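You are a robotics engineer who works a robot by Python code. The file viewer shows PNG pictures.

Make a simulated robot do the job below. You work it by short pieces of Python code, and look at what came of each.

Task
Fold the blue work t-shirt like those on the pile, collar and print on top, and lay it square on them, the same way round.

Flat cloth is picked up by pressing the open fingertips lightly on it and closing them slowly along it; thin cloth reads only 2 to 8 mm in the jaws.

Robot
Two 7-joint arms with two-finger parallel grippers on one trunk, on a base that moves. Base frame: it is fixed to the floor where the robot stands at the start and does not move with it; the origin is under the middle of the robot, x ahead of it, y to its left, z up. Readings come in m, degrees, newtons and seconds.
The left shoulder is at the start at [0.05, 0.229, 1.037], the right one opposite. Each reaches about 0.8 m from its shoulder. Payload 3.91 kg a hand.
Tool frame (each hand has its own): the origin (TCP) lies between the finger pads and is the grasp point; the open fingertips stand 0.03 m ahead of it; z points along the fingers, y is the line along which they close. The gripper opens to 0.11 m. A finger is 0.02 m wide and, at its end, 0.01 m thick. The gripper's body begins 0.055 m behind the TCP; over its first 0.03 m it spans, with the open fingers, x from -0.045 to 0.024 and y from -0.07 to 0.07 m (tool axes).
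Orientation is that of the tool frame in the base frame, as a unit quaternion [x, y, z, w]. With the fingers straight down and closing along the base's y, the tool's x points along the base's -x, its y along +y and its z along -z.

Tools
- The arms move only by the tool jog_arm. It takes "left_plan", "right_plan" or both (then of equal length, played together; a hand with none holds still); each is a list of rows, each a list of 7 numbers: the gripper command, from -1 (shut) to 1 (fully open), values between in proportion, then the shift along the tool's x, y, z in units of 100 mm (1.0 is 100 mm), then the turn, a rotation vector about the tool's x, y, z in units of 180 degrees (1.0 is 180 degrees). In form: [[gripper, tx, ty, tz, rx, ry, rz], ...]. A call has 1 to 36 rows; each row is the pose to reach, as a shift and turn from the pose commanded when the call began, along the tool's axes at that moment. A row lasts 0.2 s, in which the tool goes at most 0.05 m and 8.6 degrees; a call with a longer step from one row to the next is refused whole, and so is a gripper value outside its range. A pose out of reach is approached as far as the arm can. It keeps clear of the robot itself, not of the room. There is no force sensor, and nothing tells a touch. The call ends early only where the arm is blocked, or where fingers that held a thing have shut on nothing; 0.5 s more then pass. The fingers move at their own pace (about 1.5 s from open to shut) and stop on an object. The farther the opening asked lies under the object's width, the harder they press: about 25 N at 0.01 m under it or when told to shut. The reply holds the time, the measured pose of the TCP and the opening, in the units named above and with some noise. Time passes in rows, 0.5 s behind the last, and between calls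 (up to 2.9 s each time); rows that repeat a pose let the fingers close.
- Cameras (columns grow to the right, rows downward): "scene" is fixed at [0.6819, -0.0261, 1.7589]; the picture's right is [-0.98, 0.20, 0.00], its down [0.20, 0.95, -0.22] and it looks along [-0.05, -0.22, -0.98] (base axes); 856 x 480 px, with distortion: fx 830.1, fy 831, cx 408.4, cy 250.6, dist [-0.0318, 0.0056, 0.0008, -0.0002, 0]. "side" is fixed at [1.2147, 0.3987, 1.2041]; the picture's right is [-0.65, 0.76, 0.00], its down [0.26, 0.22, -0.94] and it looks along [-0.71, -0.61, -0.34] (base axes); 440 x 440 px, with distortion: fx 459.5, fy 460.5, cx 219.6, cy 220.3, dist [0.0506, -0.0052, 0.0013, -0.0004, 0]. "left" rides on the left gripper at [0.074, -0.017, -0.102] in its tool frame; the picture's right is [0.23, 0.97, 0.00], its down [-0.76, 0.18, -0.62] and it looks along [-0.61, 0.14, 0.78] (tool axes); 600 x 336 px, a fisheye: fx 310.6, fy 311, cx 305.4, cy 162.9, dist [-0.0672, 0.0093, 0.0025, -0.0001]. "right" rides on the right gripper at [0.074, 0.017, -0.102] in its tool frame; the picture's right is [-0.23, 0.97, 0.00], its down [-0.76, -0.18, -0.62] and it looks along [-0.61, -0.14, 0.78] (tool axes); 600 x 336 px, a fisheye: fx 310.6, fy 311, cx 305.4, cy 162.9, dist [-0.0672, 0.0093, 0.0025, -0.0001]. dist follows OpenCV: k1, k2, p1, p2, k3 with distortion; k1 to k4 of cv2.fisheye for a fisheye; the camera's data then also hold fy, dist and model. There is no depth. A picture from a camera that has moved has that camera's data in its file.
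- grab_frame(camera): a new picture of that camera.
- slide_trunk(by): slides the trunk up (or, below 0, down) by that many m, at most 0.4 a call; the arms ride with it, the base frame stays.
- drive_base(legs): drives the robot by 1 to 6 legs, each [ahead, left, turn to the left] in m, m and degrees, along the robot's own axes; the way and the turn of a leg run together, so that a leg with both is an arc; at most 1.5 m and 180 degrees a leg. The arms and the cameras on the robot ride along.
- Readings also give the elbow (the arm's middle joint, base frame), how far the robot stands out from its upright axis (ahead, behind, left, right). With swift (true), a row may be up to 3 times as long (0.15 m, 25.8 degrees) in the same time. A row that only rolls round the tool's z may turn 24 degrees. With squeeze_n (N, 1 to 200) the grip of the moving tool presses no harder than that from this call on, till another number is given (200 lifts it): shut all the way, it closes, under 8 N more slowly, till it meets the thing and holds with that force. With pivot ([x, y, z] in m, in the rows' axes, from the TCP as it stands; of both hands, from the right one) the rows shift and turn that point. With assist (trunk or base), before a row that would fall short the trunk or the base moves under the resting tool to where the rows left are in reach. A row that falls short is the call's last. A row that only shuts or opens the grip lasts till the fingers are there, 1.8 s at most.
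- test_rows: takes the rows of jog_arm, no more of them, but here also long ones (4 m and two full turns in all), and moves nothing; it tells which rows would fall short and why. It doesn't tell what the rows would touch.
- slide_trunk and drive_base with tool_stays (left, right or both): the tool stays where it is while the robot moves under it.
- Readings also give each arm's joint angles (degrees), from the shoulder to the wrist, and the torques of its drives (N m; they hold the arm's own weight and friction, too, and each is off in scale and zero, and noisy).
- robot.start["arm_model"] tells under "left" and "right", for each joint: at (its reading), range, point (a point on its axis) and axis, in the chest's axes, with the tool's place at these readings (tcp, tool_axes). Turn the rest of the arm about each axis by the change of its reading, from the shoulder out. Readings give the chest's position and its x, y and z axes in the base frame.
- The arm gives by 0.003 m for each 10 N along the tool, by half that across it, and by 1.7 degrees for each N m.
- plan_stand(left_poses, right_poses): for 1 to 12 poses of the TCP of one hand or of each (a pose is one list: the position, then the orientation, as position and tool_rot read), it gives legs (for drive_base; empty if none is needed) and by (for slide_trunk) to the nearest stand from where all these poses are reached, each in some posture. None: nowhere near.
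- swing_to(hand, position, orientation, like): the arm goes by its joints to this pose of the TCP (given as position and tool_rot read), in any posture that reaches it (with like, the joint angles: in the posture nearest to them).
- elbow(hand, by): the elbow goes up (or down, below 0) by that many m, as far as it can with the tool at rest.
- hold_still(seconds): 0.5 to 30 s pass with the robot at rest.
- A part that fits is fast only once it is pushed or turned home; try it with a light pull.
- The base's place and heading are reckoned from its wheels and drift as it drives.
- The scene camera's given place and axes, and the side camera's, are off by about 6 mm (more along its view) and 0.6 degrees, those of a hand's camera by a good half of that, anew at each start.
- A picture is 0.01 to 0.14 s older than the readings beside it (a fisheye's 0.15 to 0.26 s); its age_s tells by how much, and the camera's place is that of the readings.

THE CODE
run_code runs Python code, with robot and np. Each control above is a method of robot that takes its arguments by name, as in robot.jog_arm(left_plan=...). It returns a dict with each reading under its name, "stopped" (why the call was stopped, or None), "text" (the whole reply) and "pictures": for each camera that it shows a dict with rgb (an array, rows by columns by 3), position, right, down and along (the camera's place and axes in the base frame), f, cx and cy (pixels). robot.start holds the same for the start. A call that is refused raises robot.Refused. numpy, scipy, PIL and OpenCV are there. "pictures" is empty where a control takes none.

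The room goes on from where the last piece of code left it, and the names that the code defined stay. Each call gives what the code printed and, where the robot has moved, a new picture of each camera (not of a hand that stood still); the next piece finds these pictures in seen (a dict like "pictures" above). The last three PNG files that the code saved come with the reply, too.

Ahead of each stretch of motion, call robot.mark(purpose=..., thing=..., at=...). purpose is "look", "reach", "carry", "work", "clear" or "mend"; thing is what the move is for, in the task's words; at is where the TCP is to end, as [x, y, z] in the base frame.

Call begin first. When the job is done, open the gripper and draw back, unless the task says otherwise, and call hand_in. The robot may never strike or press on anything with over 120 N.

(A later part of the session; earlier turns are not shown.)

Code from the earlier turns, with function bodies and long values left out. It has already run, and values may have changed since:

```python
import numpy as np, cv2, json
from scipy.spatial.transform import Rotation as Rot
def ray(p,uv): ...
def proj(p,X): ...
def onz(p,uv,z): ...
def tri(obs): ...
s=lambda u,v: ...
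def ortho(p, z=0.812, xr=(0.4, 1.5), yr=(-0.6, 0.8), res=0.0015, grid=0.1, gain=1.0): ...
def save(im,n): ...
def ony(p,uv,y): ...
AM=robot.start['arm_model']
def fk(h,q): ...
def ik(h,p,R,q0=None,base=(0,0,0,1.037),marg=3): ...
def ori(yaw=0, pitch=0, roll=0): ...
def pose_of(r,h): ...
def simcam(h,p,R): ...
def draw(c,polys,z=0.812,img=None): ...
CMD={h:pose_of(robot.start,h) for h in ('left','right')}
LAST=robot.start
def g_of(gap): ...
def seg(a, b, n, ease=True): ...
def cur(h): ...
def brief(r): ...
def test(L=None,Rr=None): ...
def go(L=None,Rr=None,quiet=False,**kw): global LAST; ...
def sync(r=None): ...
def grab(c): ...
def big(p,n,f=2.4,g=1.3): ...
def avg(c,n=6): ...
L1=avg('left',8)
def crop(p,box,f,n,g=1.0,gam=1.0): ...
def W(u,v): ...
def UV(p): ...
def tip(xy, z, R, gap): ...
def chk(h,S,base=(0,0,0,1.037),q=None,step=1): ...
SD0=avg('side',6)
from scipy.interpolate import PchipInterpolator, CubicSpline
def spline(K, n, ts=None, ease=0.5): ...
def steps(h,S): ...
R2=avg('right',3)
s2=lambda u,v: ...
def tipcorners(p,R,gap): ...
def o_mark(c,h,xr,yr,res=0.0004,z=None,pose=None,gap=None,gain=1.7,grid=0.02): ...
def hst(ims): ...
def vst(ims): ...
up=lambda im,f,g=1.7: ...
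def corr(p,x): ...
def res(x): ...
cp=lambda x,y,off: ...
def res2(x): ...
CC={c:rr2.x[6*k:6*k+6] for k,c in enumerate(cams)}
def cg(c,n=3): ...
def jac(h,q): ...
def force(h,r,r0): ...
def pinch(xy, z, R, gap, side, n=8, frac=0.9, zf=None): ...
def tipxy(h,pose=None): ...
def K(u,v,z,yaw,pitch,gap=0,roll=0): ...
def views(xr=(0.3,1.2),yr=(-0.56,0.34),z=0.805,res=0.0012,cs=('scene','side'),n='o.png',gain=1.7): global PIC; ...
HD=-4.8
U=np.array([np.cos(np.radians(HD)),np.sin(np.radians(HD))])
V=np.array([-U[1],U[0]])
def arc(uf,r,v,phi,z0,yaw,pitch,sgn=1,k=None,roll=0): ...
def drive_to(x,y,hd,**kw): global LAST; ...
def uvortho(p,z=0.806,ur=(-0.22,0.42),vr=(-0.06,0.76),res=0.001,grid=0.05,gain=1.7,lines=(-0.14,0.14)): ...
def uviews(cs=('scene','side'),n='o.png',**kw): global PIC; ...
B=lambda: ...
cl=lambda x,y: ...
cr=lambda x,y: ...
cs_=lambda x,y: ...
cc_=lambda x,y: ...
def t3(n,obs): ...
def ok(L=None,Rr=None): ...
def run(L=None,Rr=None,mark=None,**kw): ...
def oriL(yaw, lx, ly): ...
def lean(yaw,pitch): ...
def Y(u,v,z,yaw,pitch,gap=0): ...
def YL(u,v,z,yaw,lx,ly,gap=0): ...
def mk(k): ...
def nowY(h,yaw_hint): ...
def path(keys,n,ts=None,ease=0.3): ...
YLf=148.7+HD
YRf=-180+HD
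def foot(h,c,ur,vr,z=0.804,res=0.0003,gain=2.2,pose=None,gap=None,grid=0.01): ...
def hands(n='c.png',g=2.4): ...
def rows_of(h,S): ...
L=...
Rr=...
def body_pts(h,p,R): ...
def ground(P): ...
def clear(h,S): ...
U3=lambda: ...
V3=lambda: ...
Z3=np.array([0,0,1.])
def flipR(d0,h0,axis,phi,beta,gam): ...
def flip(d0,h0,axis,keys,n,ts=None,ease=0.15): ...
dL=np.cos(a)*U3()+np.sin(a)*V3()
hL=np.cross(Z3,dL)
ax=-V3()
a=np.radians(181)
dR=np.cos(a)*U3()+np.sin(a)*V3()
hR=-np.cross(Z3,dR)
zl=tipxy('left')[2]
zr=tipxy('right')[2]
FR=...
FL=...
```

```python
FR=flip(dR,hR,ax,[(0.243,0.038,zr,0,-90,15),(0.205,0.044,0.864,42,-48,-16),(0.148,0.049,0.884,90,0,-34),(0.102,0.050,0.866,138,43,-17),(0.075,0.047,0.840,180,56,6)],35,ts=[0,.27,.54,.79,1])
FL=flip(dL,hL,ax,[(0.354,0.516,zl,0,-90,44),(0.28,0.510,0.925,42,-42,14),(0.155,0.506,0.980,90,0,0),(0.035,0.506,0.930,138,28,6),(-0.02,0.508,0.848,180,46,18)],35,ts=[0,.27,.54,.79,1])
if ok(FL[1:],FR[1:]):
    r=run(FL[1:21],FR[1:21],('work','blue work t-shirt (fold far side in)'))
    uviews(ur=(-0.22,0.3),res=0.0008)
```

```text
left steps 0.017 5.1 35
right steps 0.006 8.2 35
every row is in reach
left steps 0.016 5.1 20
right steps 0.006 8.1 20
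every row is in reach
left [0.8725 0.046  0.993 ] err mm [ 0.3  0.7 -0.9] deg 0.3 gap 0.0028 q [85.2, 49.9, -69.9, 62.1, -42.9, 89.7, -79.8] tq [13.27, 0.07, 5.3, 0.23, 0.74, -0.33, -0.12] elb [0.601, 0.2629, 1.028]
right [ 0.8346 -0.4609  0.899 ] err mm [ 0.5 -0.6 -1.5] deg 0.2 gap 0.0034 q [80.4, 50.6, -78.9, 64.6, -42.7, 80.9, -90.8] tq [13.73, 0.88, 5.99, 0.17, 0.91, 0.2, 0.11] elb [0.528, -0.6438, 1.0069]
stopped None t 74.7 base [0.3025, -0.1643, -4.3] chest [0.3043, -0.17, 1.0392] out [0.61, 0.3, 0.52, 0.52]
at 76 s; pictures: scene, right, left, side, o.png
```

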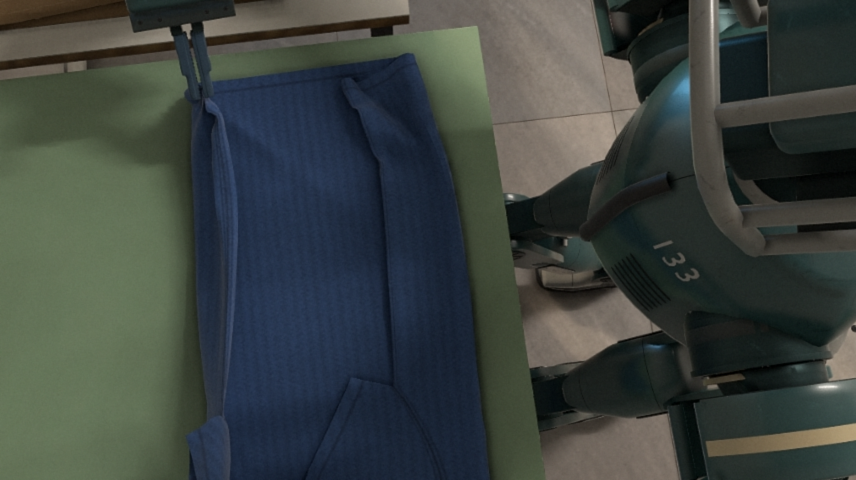

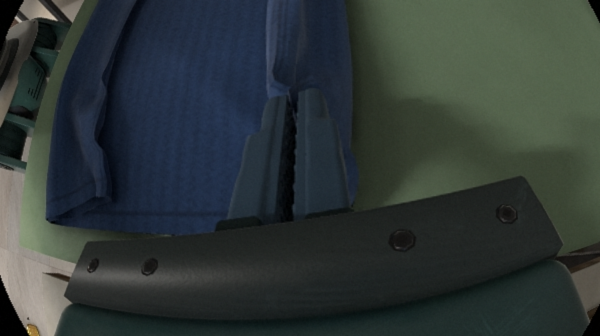

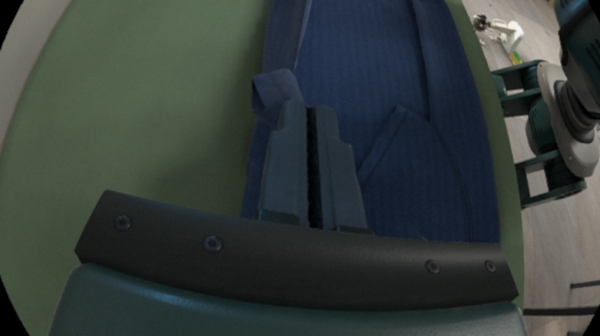

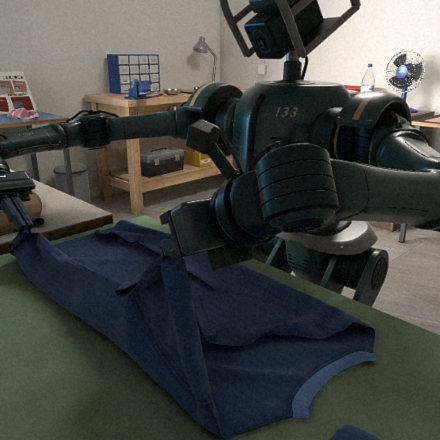

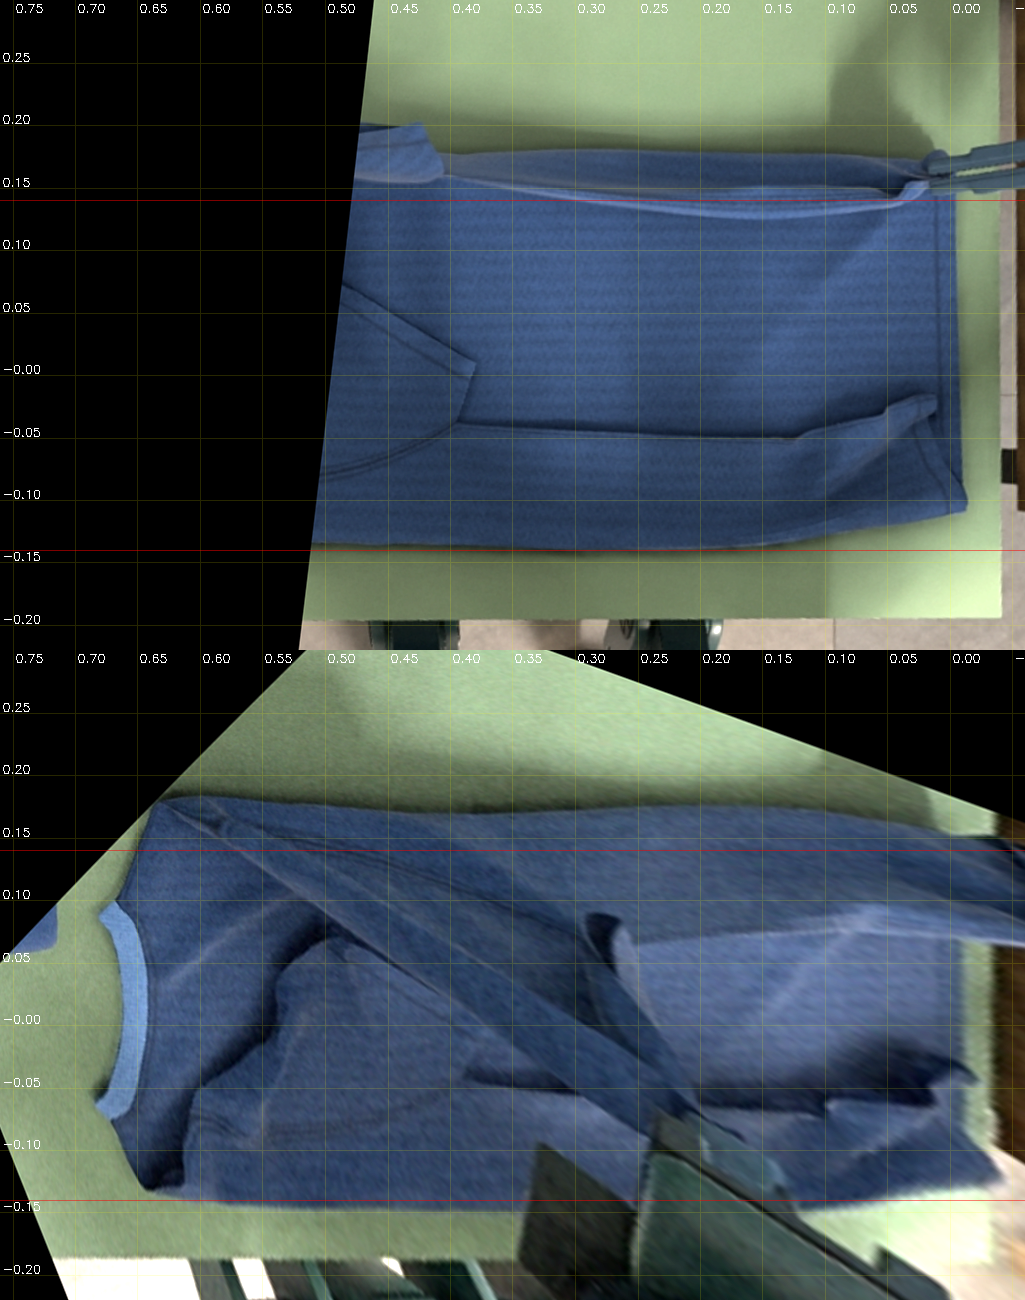

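```python
r=run(FL[21:],FR[21:],('work','blue work t-shirt (fold far side in)'))
uviews(ur=(-0.22,0.3),res=0.0008)
```

```text
left steps 0.017 5.0 15
right steps 0.005 8.2 15
every row is in reach
left [0.7124 0.0573 0.8687] err mm [-0.6  0.5  0.2] deg 0.3 gap 0.0028 q [63.8, 81.7, -68.7, 113.3, -53.6, 61.9, -137.3] tq [7.14, 4.01, 5.93, -0.02, 0.48, -0.34, -0.04] elb [0.454, 0.353, 1.015]
right [ 0.7706 -0.4499  0.8638] err mm [-0.5 -0.5 -0.9] deg 0.3 gap 0.0034 q [79.1, 57.2, -77.3, 87.2, -63.5, 81.5, -152.6] tq [11.41, 1.4, 6.71, 0.17, 0.58, 0.02, 0.05] elb [0.4989, -0.6651, 1.006]
stopped None t 78.9 base [0.3025, -0.1643, -4.3] chest [0.3039, -0.1698, 1.0362] out [0.55, 0.3, 0.6, 0.54]
at 79 s; pictures: scene, right, left, side, o.png
```

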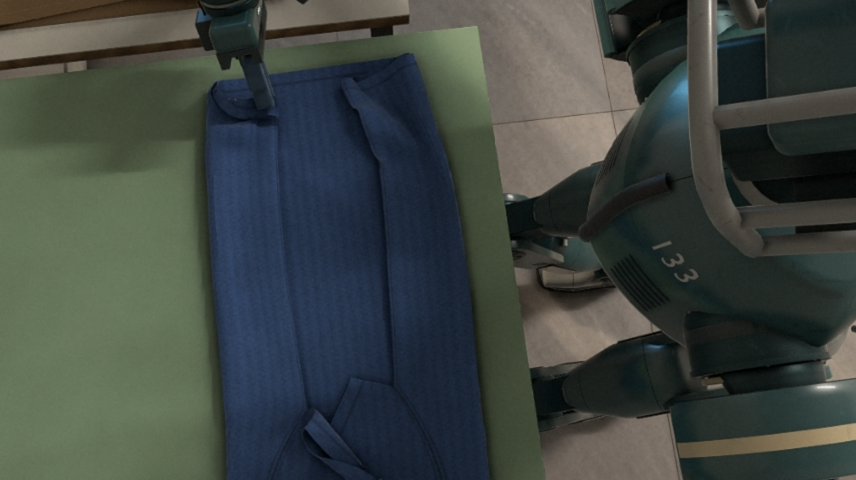

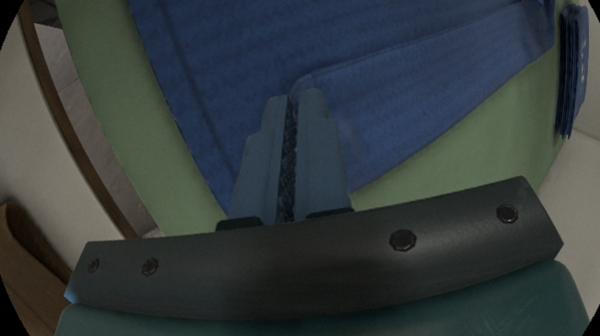

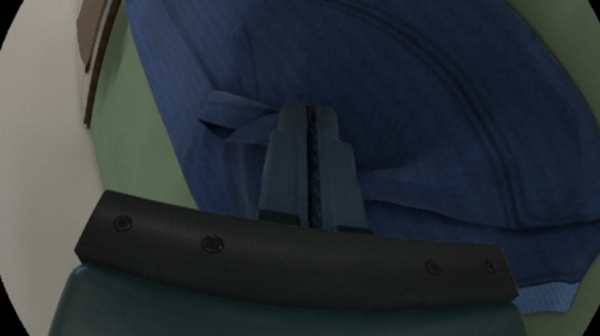

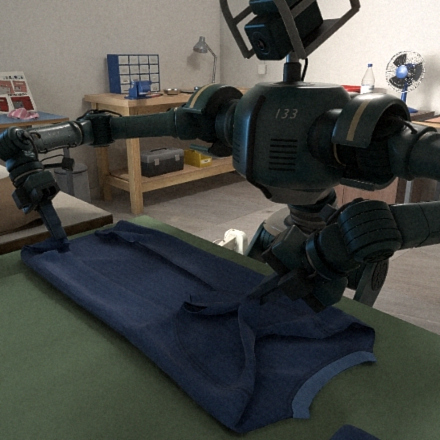

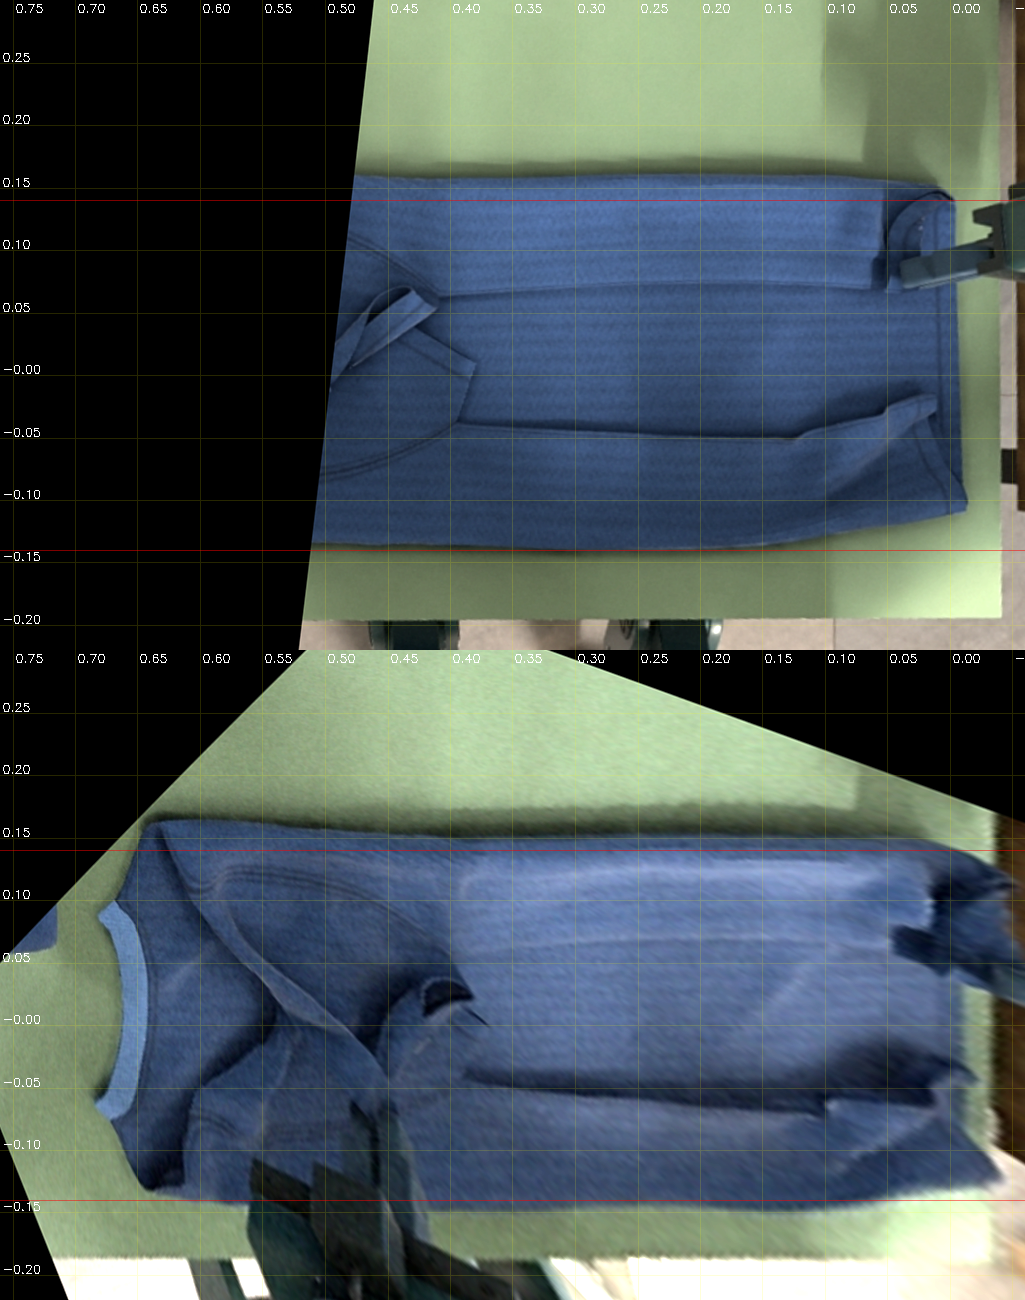

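```python
L=flip(dL,hL,ax,[(-0.02,0.508,0.848,180,46,18),(-0.052,0.506,0.833,188,50,14)],5,ease=0.5)[1:]
Rr=flip(dR,hR,ax,[(0.075,0.047,0.840,180,56,6),(0.048,0.043,0.826,183,58,6)],5,ease=0.5)[1:]
print(clear('left',L),clear('right',Rr))
r=run(L,Rr,('work','blue work t-shirt (fold far side in)'))
uviews(ur=(-0.2,0.22),res=0.0007)
sd=cg('side',6)
save(vst([crop(sd,(150,260,390,440),5.5,None,3.0,0.9),crop(sd,(0,210,240,320),5.5,None,3.0,0.9)]),'c.png')
```

```text
[43, 43, 41, 40, 40] [45, 44, 42, 40, 39]
left steps 0.01 2.6 5
right steps 0.008 0.9 5
every row is in reach
left [0.6763 0.0561 0.8549] err mm [-0.3  0.3  0.3] deg 0.2 gap 0.0028 q [60.6, 91.3, -70.4, 127.3, -62.9, 48.8, -135.4] tq [5.29, 3.67, 5.42, -0.21, 0.48, -0.39, -0.1] elb [0.4079, 0.363, 1.0359]
right [ 0.742  -0.4505  0.851 ] err mm [-0.6 -0.4 -0.4] deg 0.4 gap 0.0034 q [77.2, 62.8, -77.6, 97.1, -67.1, 76.9, -150.3] tq [10.33, 1.77, 6.71, 0.27, 0.58, 0.13, 0.01] elb [0.472, -0.6797, 1.005]
stopped None t 80.4 base [0.3025, -0.1643, -4.3] chest [0.3039, -0.1698, 1.0362] out [0.51, 0.3, 0.6, 0.56]
at 80 s; pictures: scene, right, left, side, o.png, c.png
```

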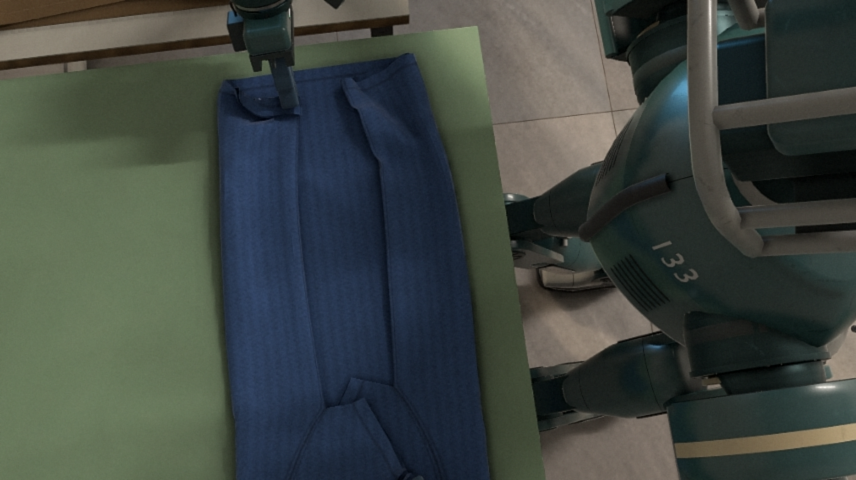

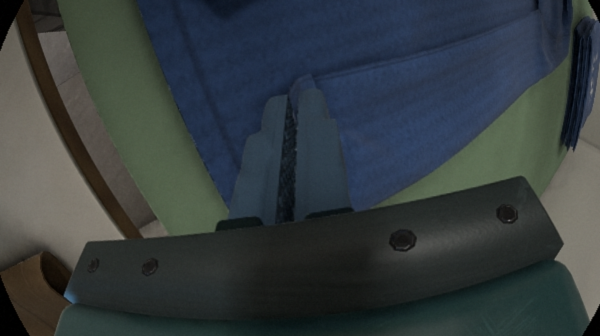

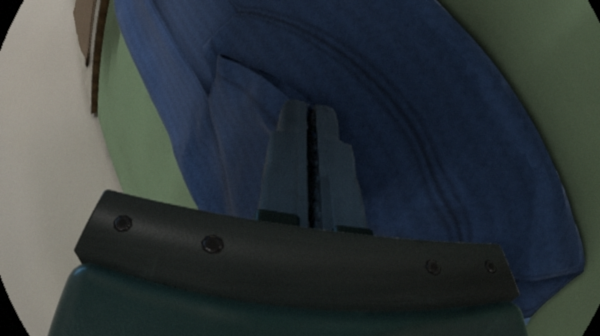

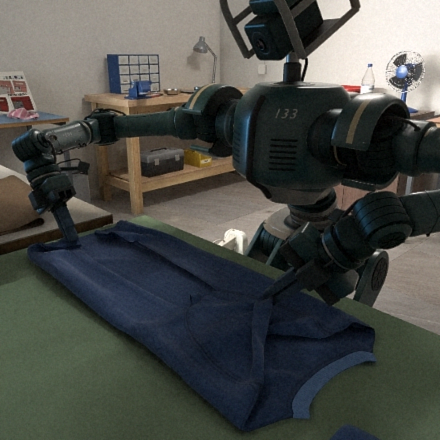

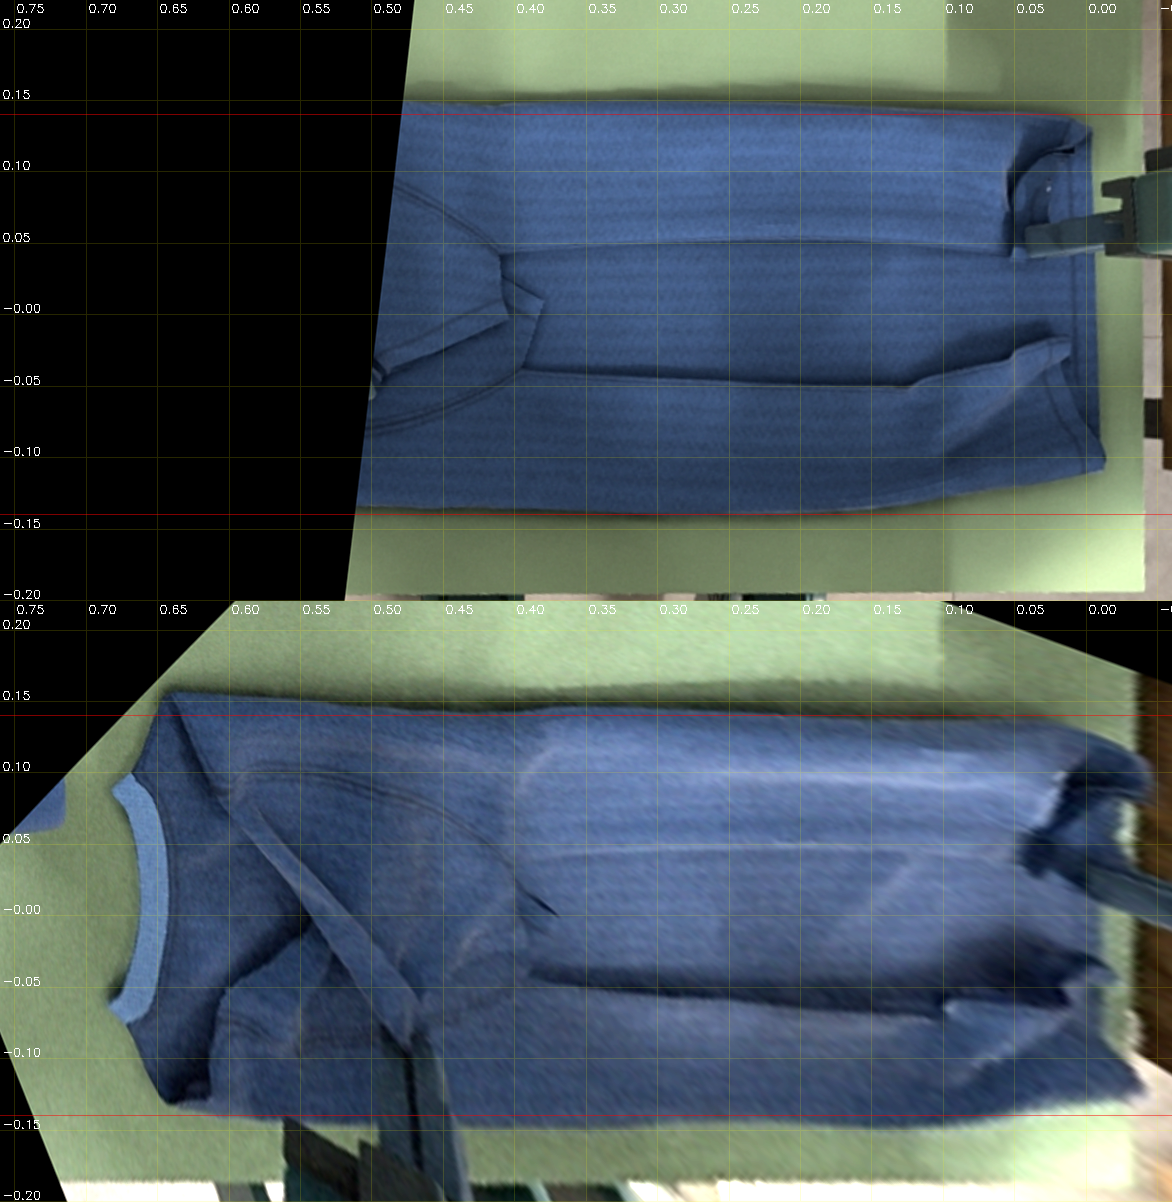

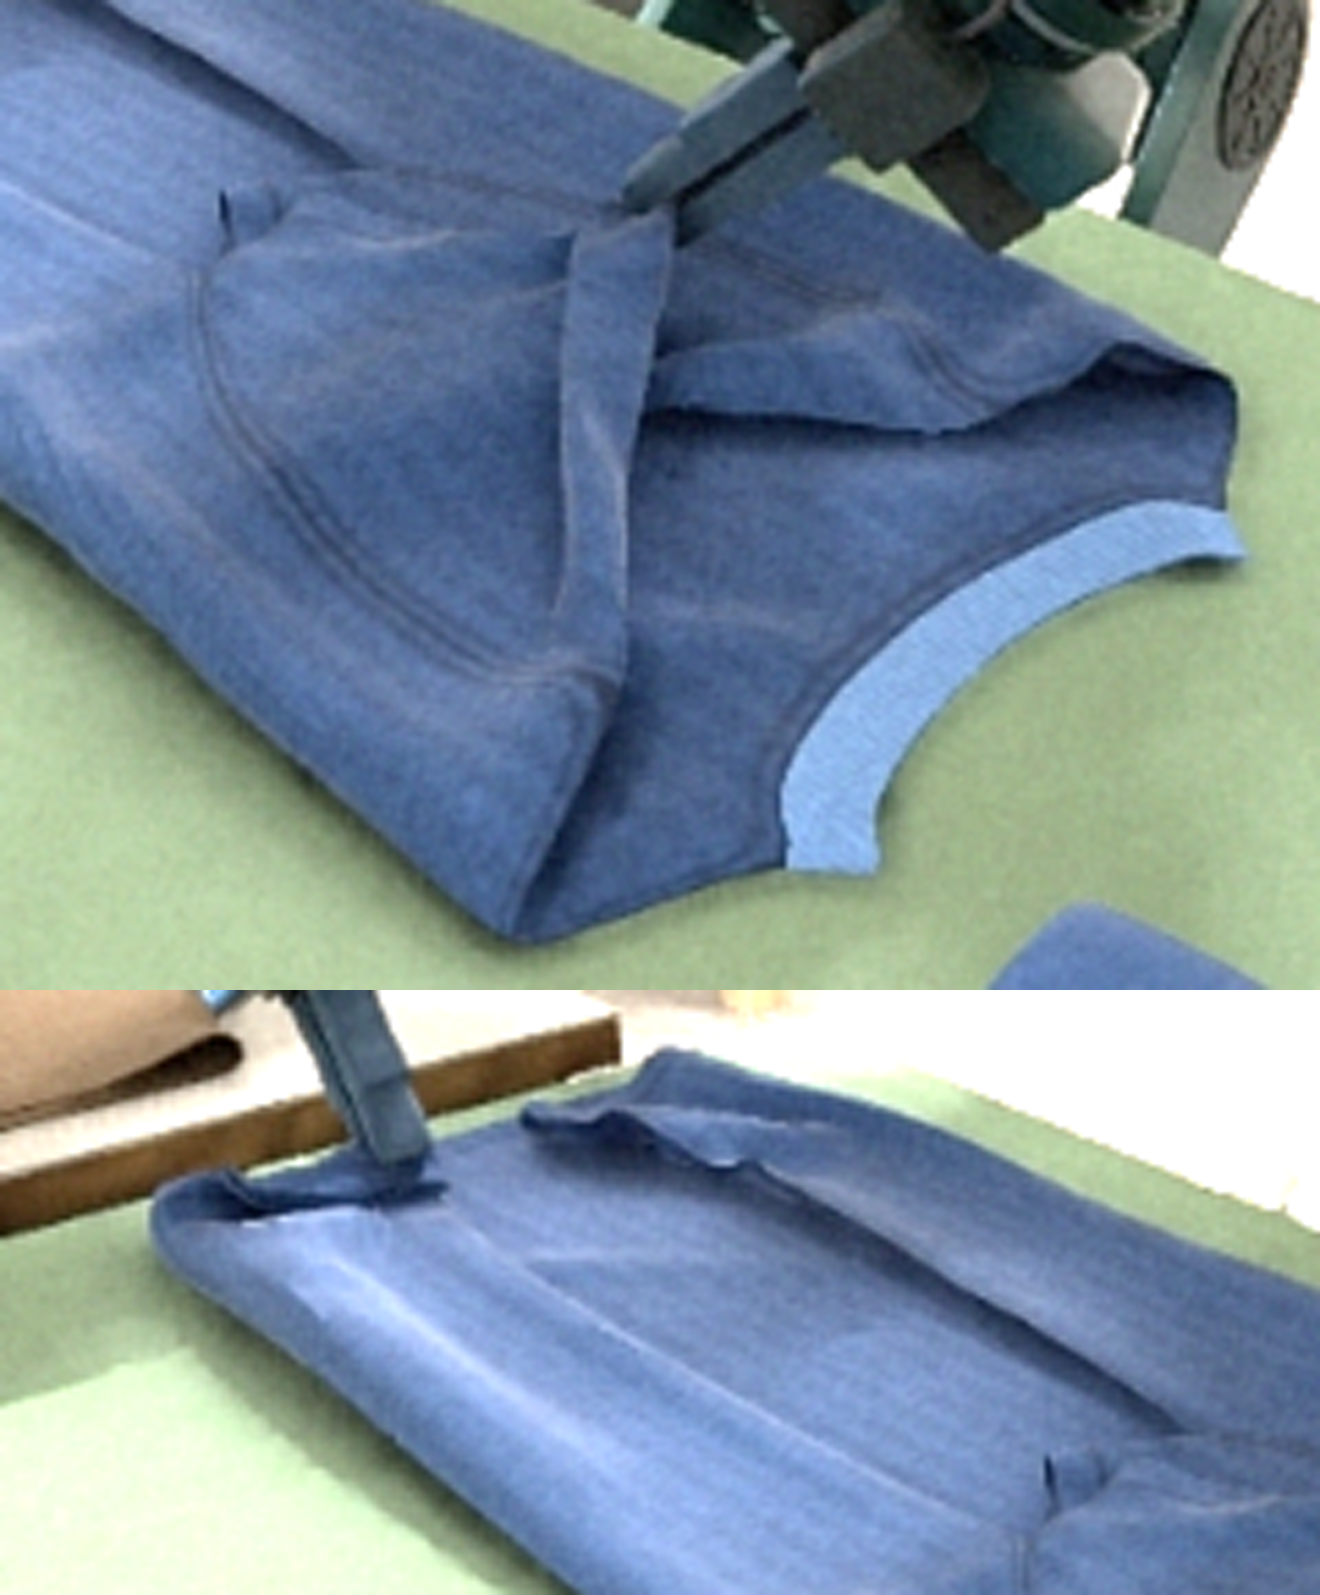

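```python
yl=nowY('left',25); yr=nowY('right',0); print(np.round(yl,3),np.round(yr,3))
L=path([yl,YL(-0.058,0.512,0.825,yl[3]-3,yl[4]*0.6,yl[5]*0.6,0.022),YL(-0.068,0.548,0.824,yl[3]-8,0,-6,0.030),YL(-0.070,0.585,0.838,yl[3]-12,0,0,0.034),YL(-0.03,0.58,0.89,yl[3]-10,0,0,0.04)],14,ts=[0,.25,.55,.75,1],ease=0.2)
Rr=path([yr,YL(0.045,0.036,0.818,yr[3],yr[4]*0.6,yr[5]*0.55,0.022),YL(0.043,0.003,0.816,yr[3],0,4,0.030),YL(0.040,-0.022,0.835,yr[3],0,0,0.034),YL(-0.01,-0.005,0.885,yr[3],0,0,0.04)],14,ts=[0,.25,.55,.75,1],ease=0.2)
print(clear('left',L),clear('right',Rr))
r=run(L,Rr,('clear','blue work t-shirt (far side)'))
uviews(ur=(-0.2,0.22),res=0.0007)
sd=cg('side',6)
save(vst([crop(sd,(150,260,390,440),5.5,None,3.0,0.9),crop(sd,(0,210,240,320),5.5,None,3.0,0.9)]),'c.png')
```

```text
[ 6.8200e-01  3.6000e-02  8.2600e-01  1.8341e+01  1.0369e+01 -4.2728e+01
  0.0000e+00] [ 0.742 -0.434  0.82  -3.219 -0.4   32.085  0.   ]
[50, 59, 69, 77, 85, 92, 97, 101, 109, 118, 127, 140, 155, 172] [46, 53, 59, 64, 69, 72, 76, 78, 82, 62, 73, 86, 135, 150]
left steps 0.022 6.2 14
right steps 0.024 4.0 14
every row is in reach
left [0.7095 0.1073 0.9204] err mm [-0.1 -0.2  0.4] deg 0.3 gap 0.0385 q [78.5, 68.2, -62.6, 117.6, -85.8, 106.8, -118.2] tq [8.89, 1.06, 5.35, -0.83, -0.06, -0.03, -0.01] elb [0.522, 0.325, 1.022]
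right [ 0.6806 -0.4776  0.9147] err mm [-0.  -0.5 -0.3] deg 0.4 gap 0.0383 q [92.2, 64.2, -80.0, 115.9, -84.1, 100.4, -128.5] tq [8.97, -0.65, 5.75, -0.87, 0.17, 0.26, 0.06] elb [0.4679, -0.6831, 1.049]
stopped None t 83.8 base [0.3025, -0.1643, -4.3] chest [0.304, -0.17, 1.0394] out [0.45, 0.3, 0.58, 0.56]
at 84 s; pictures: scene, right, left, side, o.png, c.png
```

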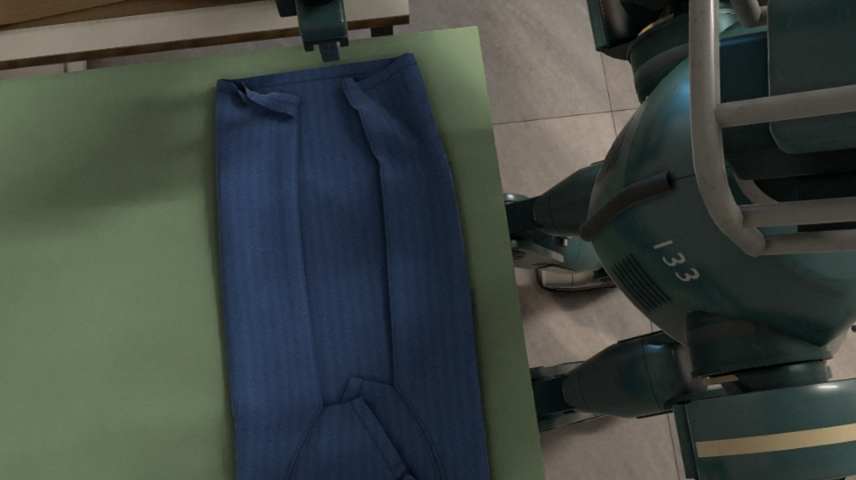

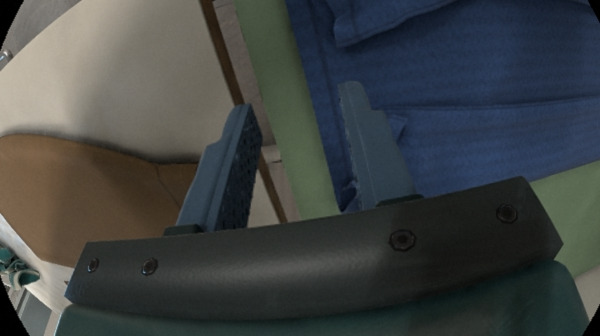

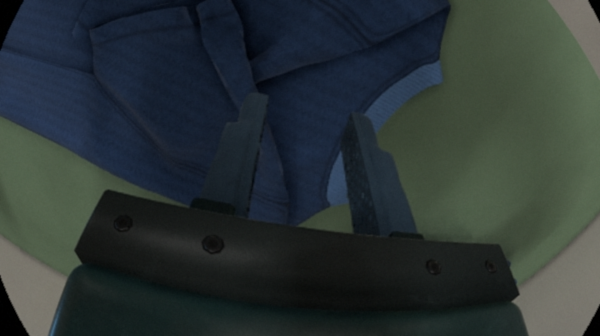

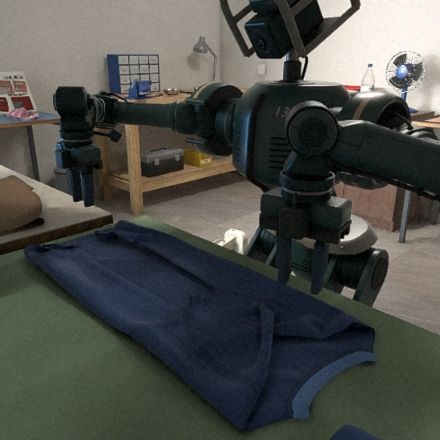

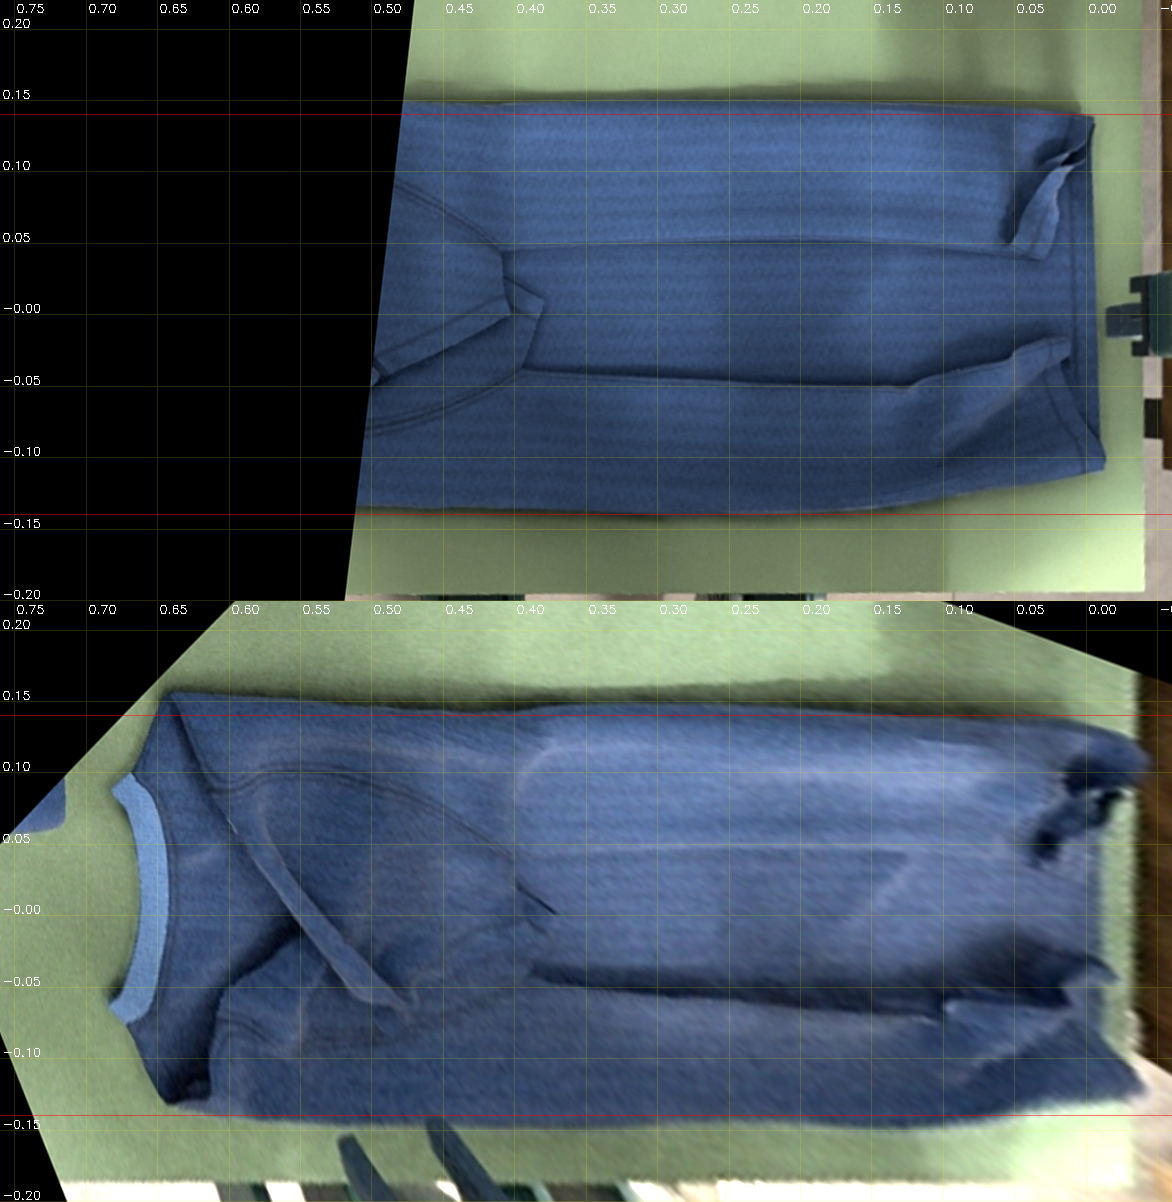

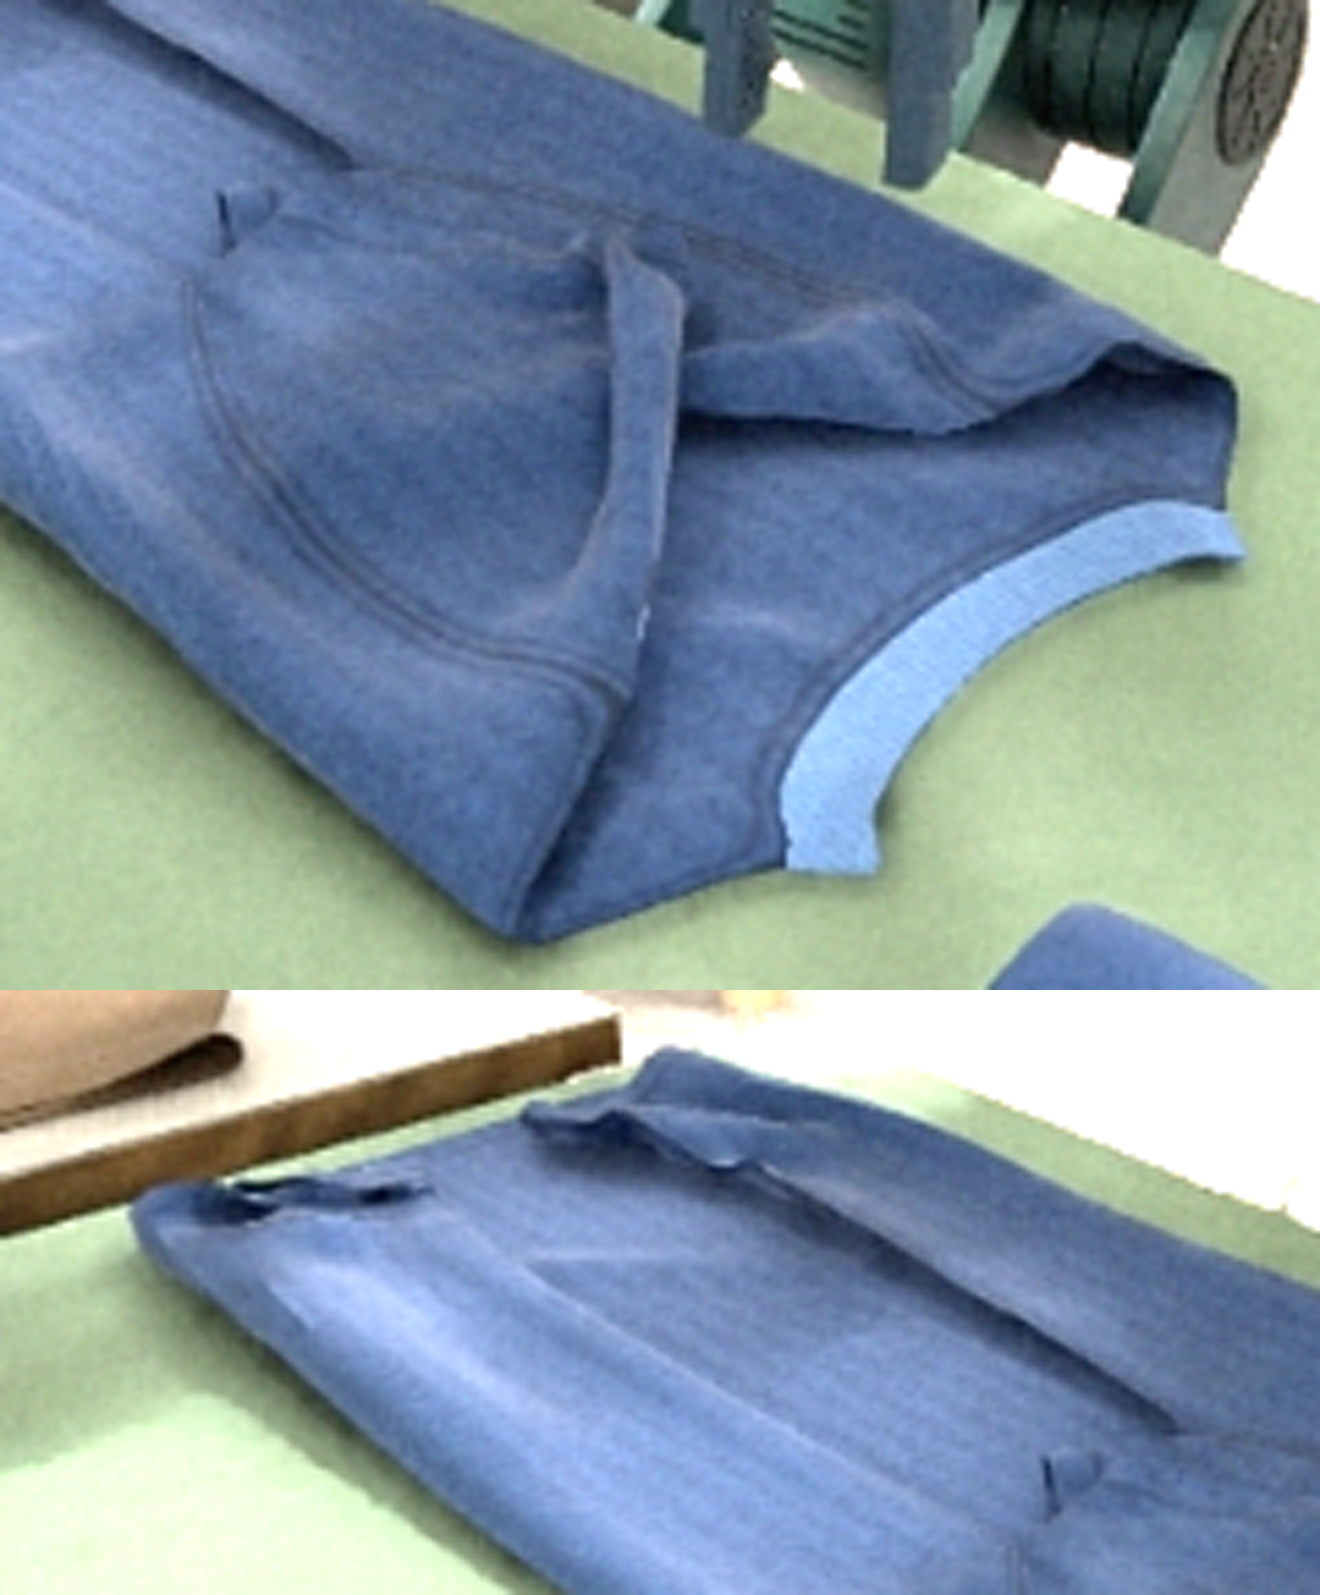

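```python
L1c=corr(L1,CC['left']); c7=lambda x,y:(270+(x+.5)/7-.5,100+(y+.5)/7-.5)
sdc=sd
cz=lambda x,y:(150+(x+.5)/5.5-.5,260+(y+.5)/5.5-.5)
print('near right top',tri([(L1c,c7(375,250)),(sdc,cz(1075,903))]))
for z in (0.84,0.85,0.855):
    print(z,onz(L1c,[c7(375,255),c7(225,825),c7(875,880),c7(1030,690),c7(945,325),c7(365,855),c7(700,882)],z)[:,:2].round(3).tolist())
print('bottom',onz(L1c,[c7(422,163),c7(975,250),c7(1212,325)],0.808).round(3))
def stand_eval(base,KLs,KRs,ql=None,qr=None):
    for h,S,q in(('left',KLs,ql),('right',KRs,qr)):
        q=LAST[h+'_joint angles'] if q is None else q
        Rb=Rot.from_euler('z',base[2],degrees=True).as_matrix()
        for p,R,g in S:
            q,e,a=ik(h,p,R,q,base); el=Rb@fk(h,q)[2][3]+np.array([base[0],base[1],base[3]])
            print('  ',h[0],np.round(p,2),np.round(q).astype(int),'%.3f %.0f'%(e,a),'elbow',el.round(2))
uF,uN=0.108,-0.082
for A_ in [(0.28,-0.20,-30,1.037)]:
    print('A',A_); stand_eval(A_,[K(uF,0.03,0.803,HD,8),K(uF,0.27,1.04,HD,12)],[K(uN,0.02,0.807,HD,12),K(uN,0.27,1.04,HD,15)])
for B_ in [(0.30,0.04,-30,1.037),(0.30,0.08,-22,1.037)]:
    print('B',B_); stand_eval(B_,[K(uF,0.48,1.04,HD,12),K(uF,0.61,0.83,HD,5,0,-20),K(uF,0.68,0.83,HD,5),K(0.118,0.36,0.803,HD+180,-10)],[K(uN,0.48,1.04,HD,15),K(uN,0.61,0.83,HD,12,0,-20),K(uN,0.68,0.83,HD,12),K(-0.105,0.36,0.807,HD-180,-10)])
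```

```text
near right top (array([0.8572, 0.2535, 0.8468]), [0.0016, 0.0016])
0.84 [[0.866, 0.257], [1.208, 0.259], [1.207, 0.542], [1.047, 0.542], [0.86, 0.427], [1.221, 0.32], [1.22, 0.465]]
0.85 [[0.855, 0.255], [1.189, 0.257], [1.188, 0.533], [1.032, 0.533], [0.85, 0.421], [1.202, 0.316], [1.201, 0.458]]
0.855 [[0.85, 0.254], [1.179, 0.256], [1.178, 0.529], [1.025, 0.529], [0.845, 0.418], [1.193, 0.314], [1.191, 0.455]]
bottom [[0.859 0.269 0.808]
 [0.859 0.443 0.808]
 [0.874 0.538 0.808]]
A (0.28, -0.2, -30, 1.037)
   l [ 0.8  -0.45  0.83] [  84    9  -83   64 -106   92 -101] 0.000 0 elbow [ 0.72 -0.15  1.01]
   l [ 0.81 -0.21  1.07] [ 112   47  -79   95  -84  112 -107] 0.000 0 elbow [0.72 0.06 1.12]
   r [ 0.6  -0.45  0.84] [  84   30  -86  116 -105   87 -119] 0.000 0 elbow [ 0.38 -0.68  1.01]
   r [ 0.62 -0.2   1.07] [ 114  -16  -68   83  -83  104 -103] 0.000 0 elbow [ 0.49 -0.47  1.16]
B (0.3, 0.04, -30, 1.037)
   l [ 0.83 -0.    1.07] [ 111   42  -78   92  -85  112 -105] 0.000 0 elbow [0.75 0.27 1.13]
   l [0.85 0.14 0.86] [  91   82  -91  111  -82   71 -127] 0.000 0 elbow [0.66 0.45 1.04]
   l [0.85 0.2  0.86] [  94   82  -92  111  -93   89 -126] 0.000 0 elbow [0.67 0.44 1.04]
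   l [ 0.83 -0.12  0.83] [ 116   23 -144  111 -161   26 -169] 0.063 49 elbow [0.74 0.17 1.15]
   r [0.64 0.01 1.07] [ 118   -9  -73   87  -77   99 -104] 0.000 0 elbow [ 0.49 -0.26  1.18]
   r [0.65 0.15 0.86] [  93  -20  -90   93 -102   87  -96] 0.076 21 elbow [ 0.54 -0.22  1.05]
   r [0.66 0.21 0.86] [  89  -20  -90   93 -104   70  -92] 0.077 20 elbow [ 0.54 -0.22  1.03]
   r [ 0.61 -0.11  0.84] [ 157  -20 -143  123 -161  -14 -169] 0.025 15 elbow [ 0.4  -0.14  1.3 ]
B (0.3, 0.08, -22, 1.037)
   l [ 0.83 -0.    1.07] [ 106   23  -73   77  -92  112 -109] 0.000 0 elbow [0.73 0.26 1.12]
   l [0.85 0.14 0.86] [  78   62  -74  103  -88   77 -122] 0.000 0 elbow [0.68 0.46 1.01]
   l [0.85 0.2  0.86] [  83   61  -79  103  -96   93 -122] 0.000 0 elbow [0.68 0.45 1.02]
   l [ 0.83 -0.12  0.83] [  79    5  -75   63 -116   95   72] 0.000 0 elbow [0.72 0.17 0.99]
   r [0.64 0.01 1.07] [ 116    5  -74   98  -76  101 -101] 0.000 0 elbow [ 0.51 -0.26  1.18]
   r [0.65 0.15 0.86] [  92  -20  -90   88 -101  100  -93] 0.034 9 elbow [ 0.57 -0.14  1.05]
   r [0.66 0.21 0.86] [  92  -20  -90   88 -100   81  -89] 0.032 9 elbow [ 0.57 -0.14  1.05]
   r [ 0.61 -0.11  0.84] [ 164  -20 -144  135 -161   -4 -169] 0.057 10 elbow [ 0.39 -0.08  1.31]
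at 84 s; pictures: none, as the robot has not moved
```

```python
rgs=np.array(AM['left']['range'])
def feas(h,S,base,q):
    worst=99; tot=0; cl=9
    Rb=Rot.from_euler('z',base[2],degrees=True).as_matrix(); o=np.array([base[0],base[1],base[3]])
    for (p,R,g),q7 in S:
        q0=np.array(q,float); q0[6]=q7
        qq,e,a=ik(h,p,R,q0,base,marg=0.5); tot+=e+a*0.002
        m=min(qq[1]+23,qq[3]-12,144-qq[3],115-abs(qq[5])+5,172-abs(qq[6])); worst=min(worst,m)
        P=(body_pts(h,p,R)-o)@Rb; d=np.linalg.norm((P-[0.02,0,0.0])/[0.17,0.18,0.22],axis=1).min(); cl=min(cl,(d-1)*0.17)
    return round(tot,3),int(worst),round(cl,3)
qn=[95,30,-90,80,-85,85,-110]
SL=[(K(uF,0.48,1.04,HD,10),-110),(K(uF,0.61,0.83,HD,5,0,-12),-120),(K(uF,0.68,0.83,HD,5),-120),(K(0.118,0.36,0.803,HD+180,-10),70)]
SR=[(K(uN,0.48,1.04,HD,5),-110),(K(uN,0.61,0.83,HD,5,0,-12),-100),(K(uN,0.68,0.83,HD,5,0,10),-100),(K(-0.105,0.36,0.807,HD-180,-5),70)]
for hd in (-18,-10):
  for x in (0.27,0.30):
    for y in (0.07,0.11,0.15):
        b=(x,y,hd,1.037); print(b,feas('left',SL,b,qn),feas('right',SR,b,qn))
SL=[(K(uF,0.03,0.803,HD,12),-110),(K(uF,0.27,1.04,HD,12),-110)]; SR=[(K(uN,0.02,0.807,HD,12),-110),(K(uN,0.27,1.04,HD,8),-110)]
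for b in [(0.28,-0.2,-30,1.037),(0.28,-0.22,-20,1.037),(0.28,-0.27,-15,1.037),(0.29,-0.2,-24,1.037),(0.30,-0.17,-30,1.037)]:
    print(b,feas('left',SL,b,qn),feas('right',SR,b,qn))
```

```text
(0.27, 0.07, -18, 1.037) (np.float64(0.0), 16, np.float64(0.271)) (np.float64(0.022), 0, np.float64(0.098))
(0.27, 0.11, -18, 1.037) (np.float64(0.0), 9, np.float64(0.276)) (np.float64(0.0), 3, np.float64(0.1))
(0.27, 0.15, -18, 1.037) (np.float64(0.015), 0, np.float64(0.277)) (np.float64(0.0), 11, np.float64(0.094))
(0.3, 0.07, -18, 1.037) (np.float64(0.0), 16, np.float64(0.242)) (np.float64(0.011), 0, np.float64(0.07))
(0.3, 0.11, -18, 1.037) (np.float64(0.0), 14, np.float64(0.247)) (np.float64(0.0), 5, np.float64(0.072))
(0.3, 0.15, -18, 1.037) (np.float64(0.002), 0, np.float64(0.247)) (np.float64(0.0), 12, np.float64(0.065))
(0.27, 0.07, -10, 1.037) (np.float64(0.0), 4, np.float64(0.272)) (np.float64(0.0), 5, np.float64(0.098))
(0.27, 0.11, -10, 1.037) (np.float64(0.021), 0, np.float64(0.277)) (np.float64(0.0), 13, np.float64(0.101))
(0.27, 0.15, -10, 1.037) (np.float64(0.052), -1, np.float64(0.278)) (np.float64(0.0), 14, np.float64(0.094))
(0.3, 0.07, -10, 1.037) (np.float64(0.0), 9, np.float64(0.243)) (np.float64(0.0), 6, np.float64(0.07))
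(0.3, 0.11, -10, 1.037) (np.float64(0.007), 0, np.float64(0.248)) (np.float64(0.0), 12, np.float64(0.072))
(0.3, 0.15, -10, 1.037) (np.float64(0.036), 0, np.float64(0.248)) (np.float64(0.0), 12, np.float64(0.065))
(0.28, -0.2, -30, 1.037) (np.float64(0.0), 10, np.float64(0.232)) (np.float64(0.0), 7, np.float64(0.062))
(0.28, -0.22, -20, 1.037) (np.float64(0.0), 14, np.float64(0.232)) (np.float64(0.0), 13, np.float64(0.063))
(0.28, -0.27, -15, 1.037) (np.float64(0.0), 15, np.float64(0.232)) (np.float64(0.0), 9, np.float64(0.062))
(0.29, -0.2, -24, 1.037) (np.float64(0.0), 13, np.float64(0.224)) (np.float64(0.0), 13, np.float64(0.053))
(0.3, -0.17, -30, 1.037) (np.float64(0.0), 11, np.float64(0.215)) (np.float64(0.0), 13, np.float64(0.044))
at 84 s; pictures: none, as the robot has not moved
```

```python
robot.mark(purpose='reach',thing='blue work t-shirt (hem)',at=[0.61,-0.45,0.84])
r=drive_to(0.277,-0.187,-19,tool_stays='right'); sync()
uviews(ur=(-0.2,0.22),res=0.0007)
print(np.round(nowY('left',0),3),np.round(nowY('right',0),3))
```

```text
[-0.020446846246704044, -0.027456893980066094, -14.7]
left [ 0.742  -0.0314  0.9198] err mm [  32.4 -138.9   -0.2] deg 15.0 gap 0.0385 q [81.0, 68.6, -65.1, 117.6, -85.1, 106.1, -118.2] tq [8.4, 1.31, 5.34, -0.99, 0.05, -0.08, -0.05] elb [0.618, 0.2291, 1.0251]
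right [ 0.6788 -0.4807  0.9143] err mm [-1.8 -3.6 -0.7] deg 0.3 gap 0.0383 q [93.8, 34.6, -82.9, 95.9, -85.9, 99.1, -134.1] tq [13.11, 0.32, 6.5, -0.41, 0.09, 0.2, 0.09] elb [0.4471, -0.6651, 1.0569]
stopped None t 86.5 base [0.2773, -0.1945, -19.6] chest [0.2785, -0.1935, 1.037] out [0.52, 0.3, 0.58, 0.46]
[ 0.742 -0.031  0.89  -6.652 -0.114  0.007  0.04 ] [ 0.679 -0.481  0.884 -3.437 -0.232 -0.108  0.04 ]
at 87 s; pictures: scene, left, side, o.png
```

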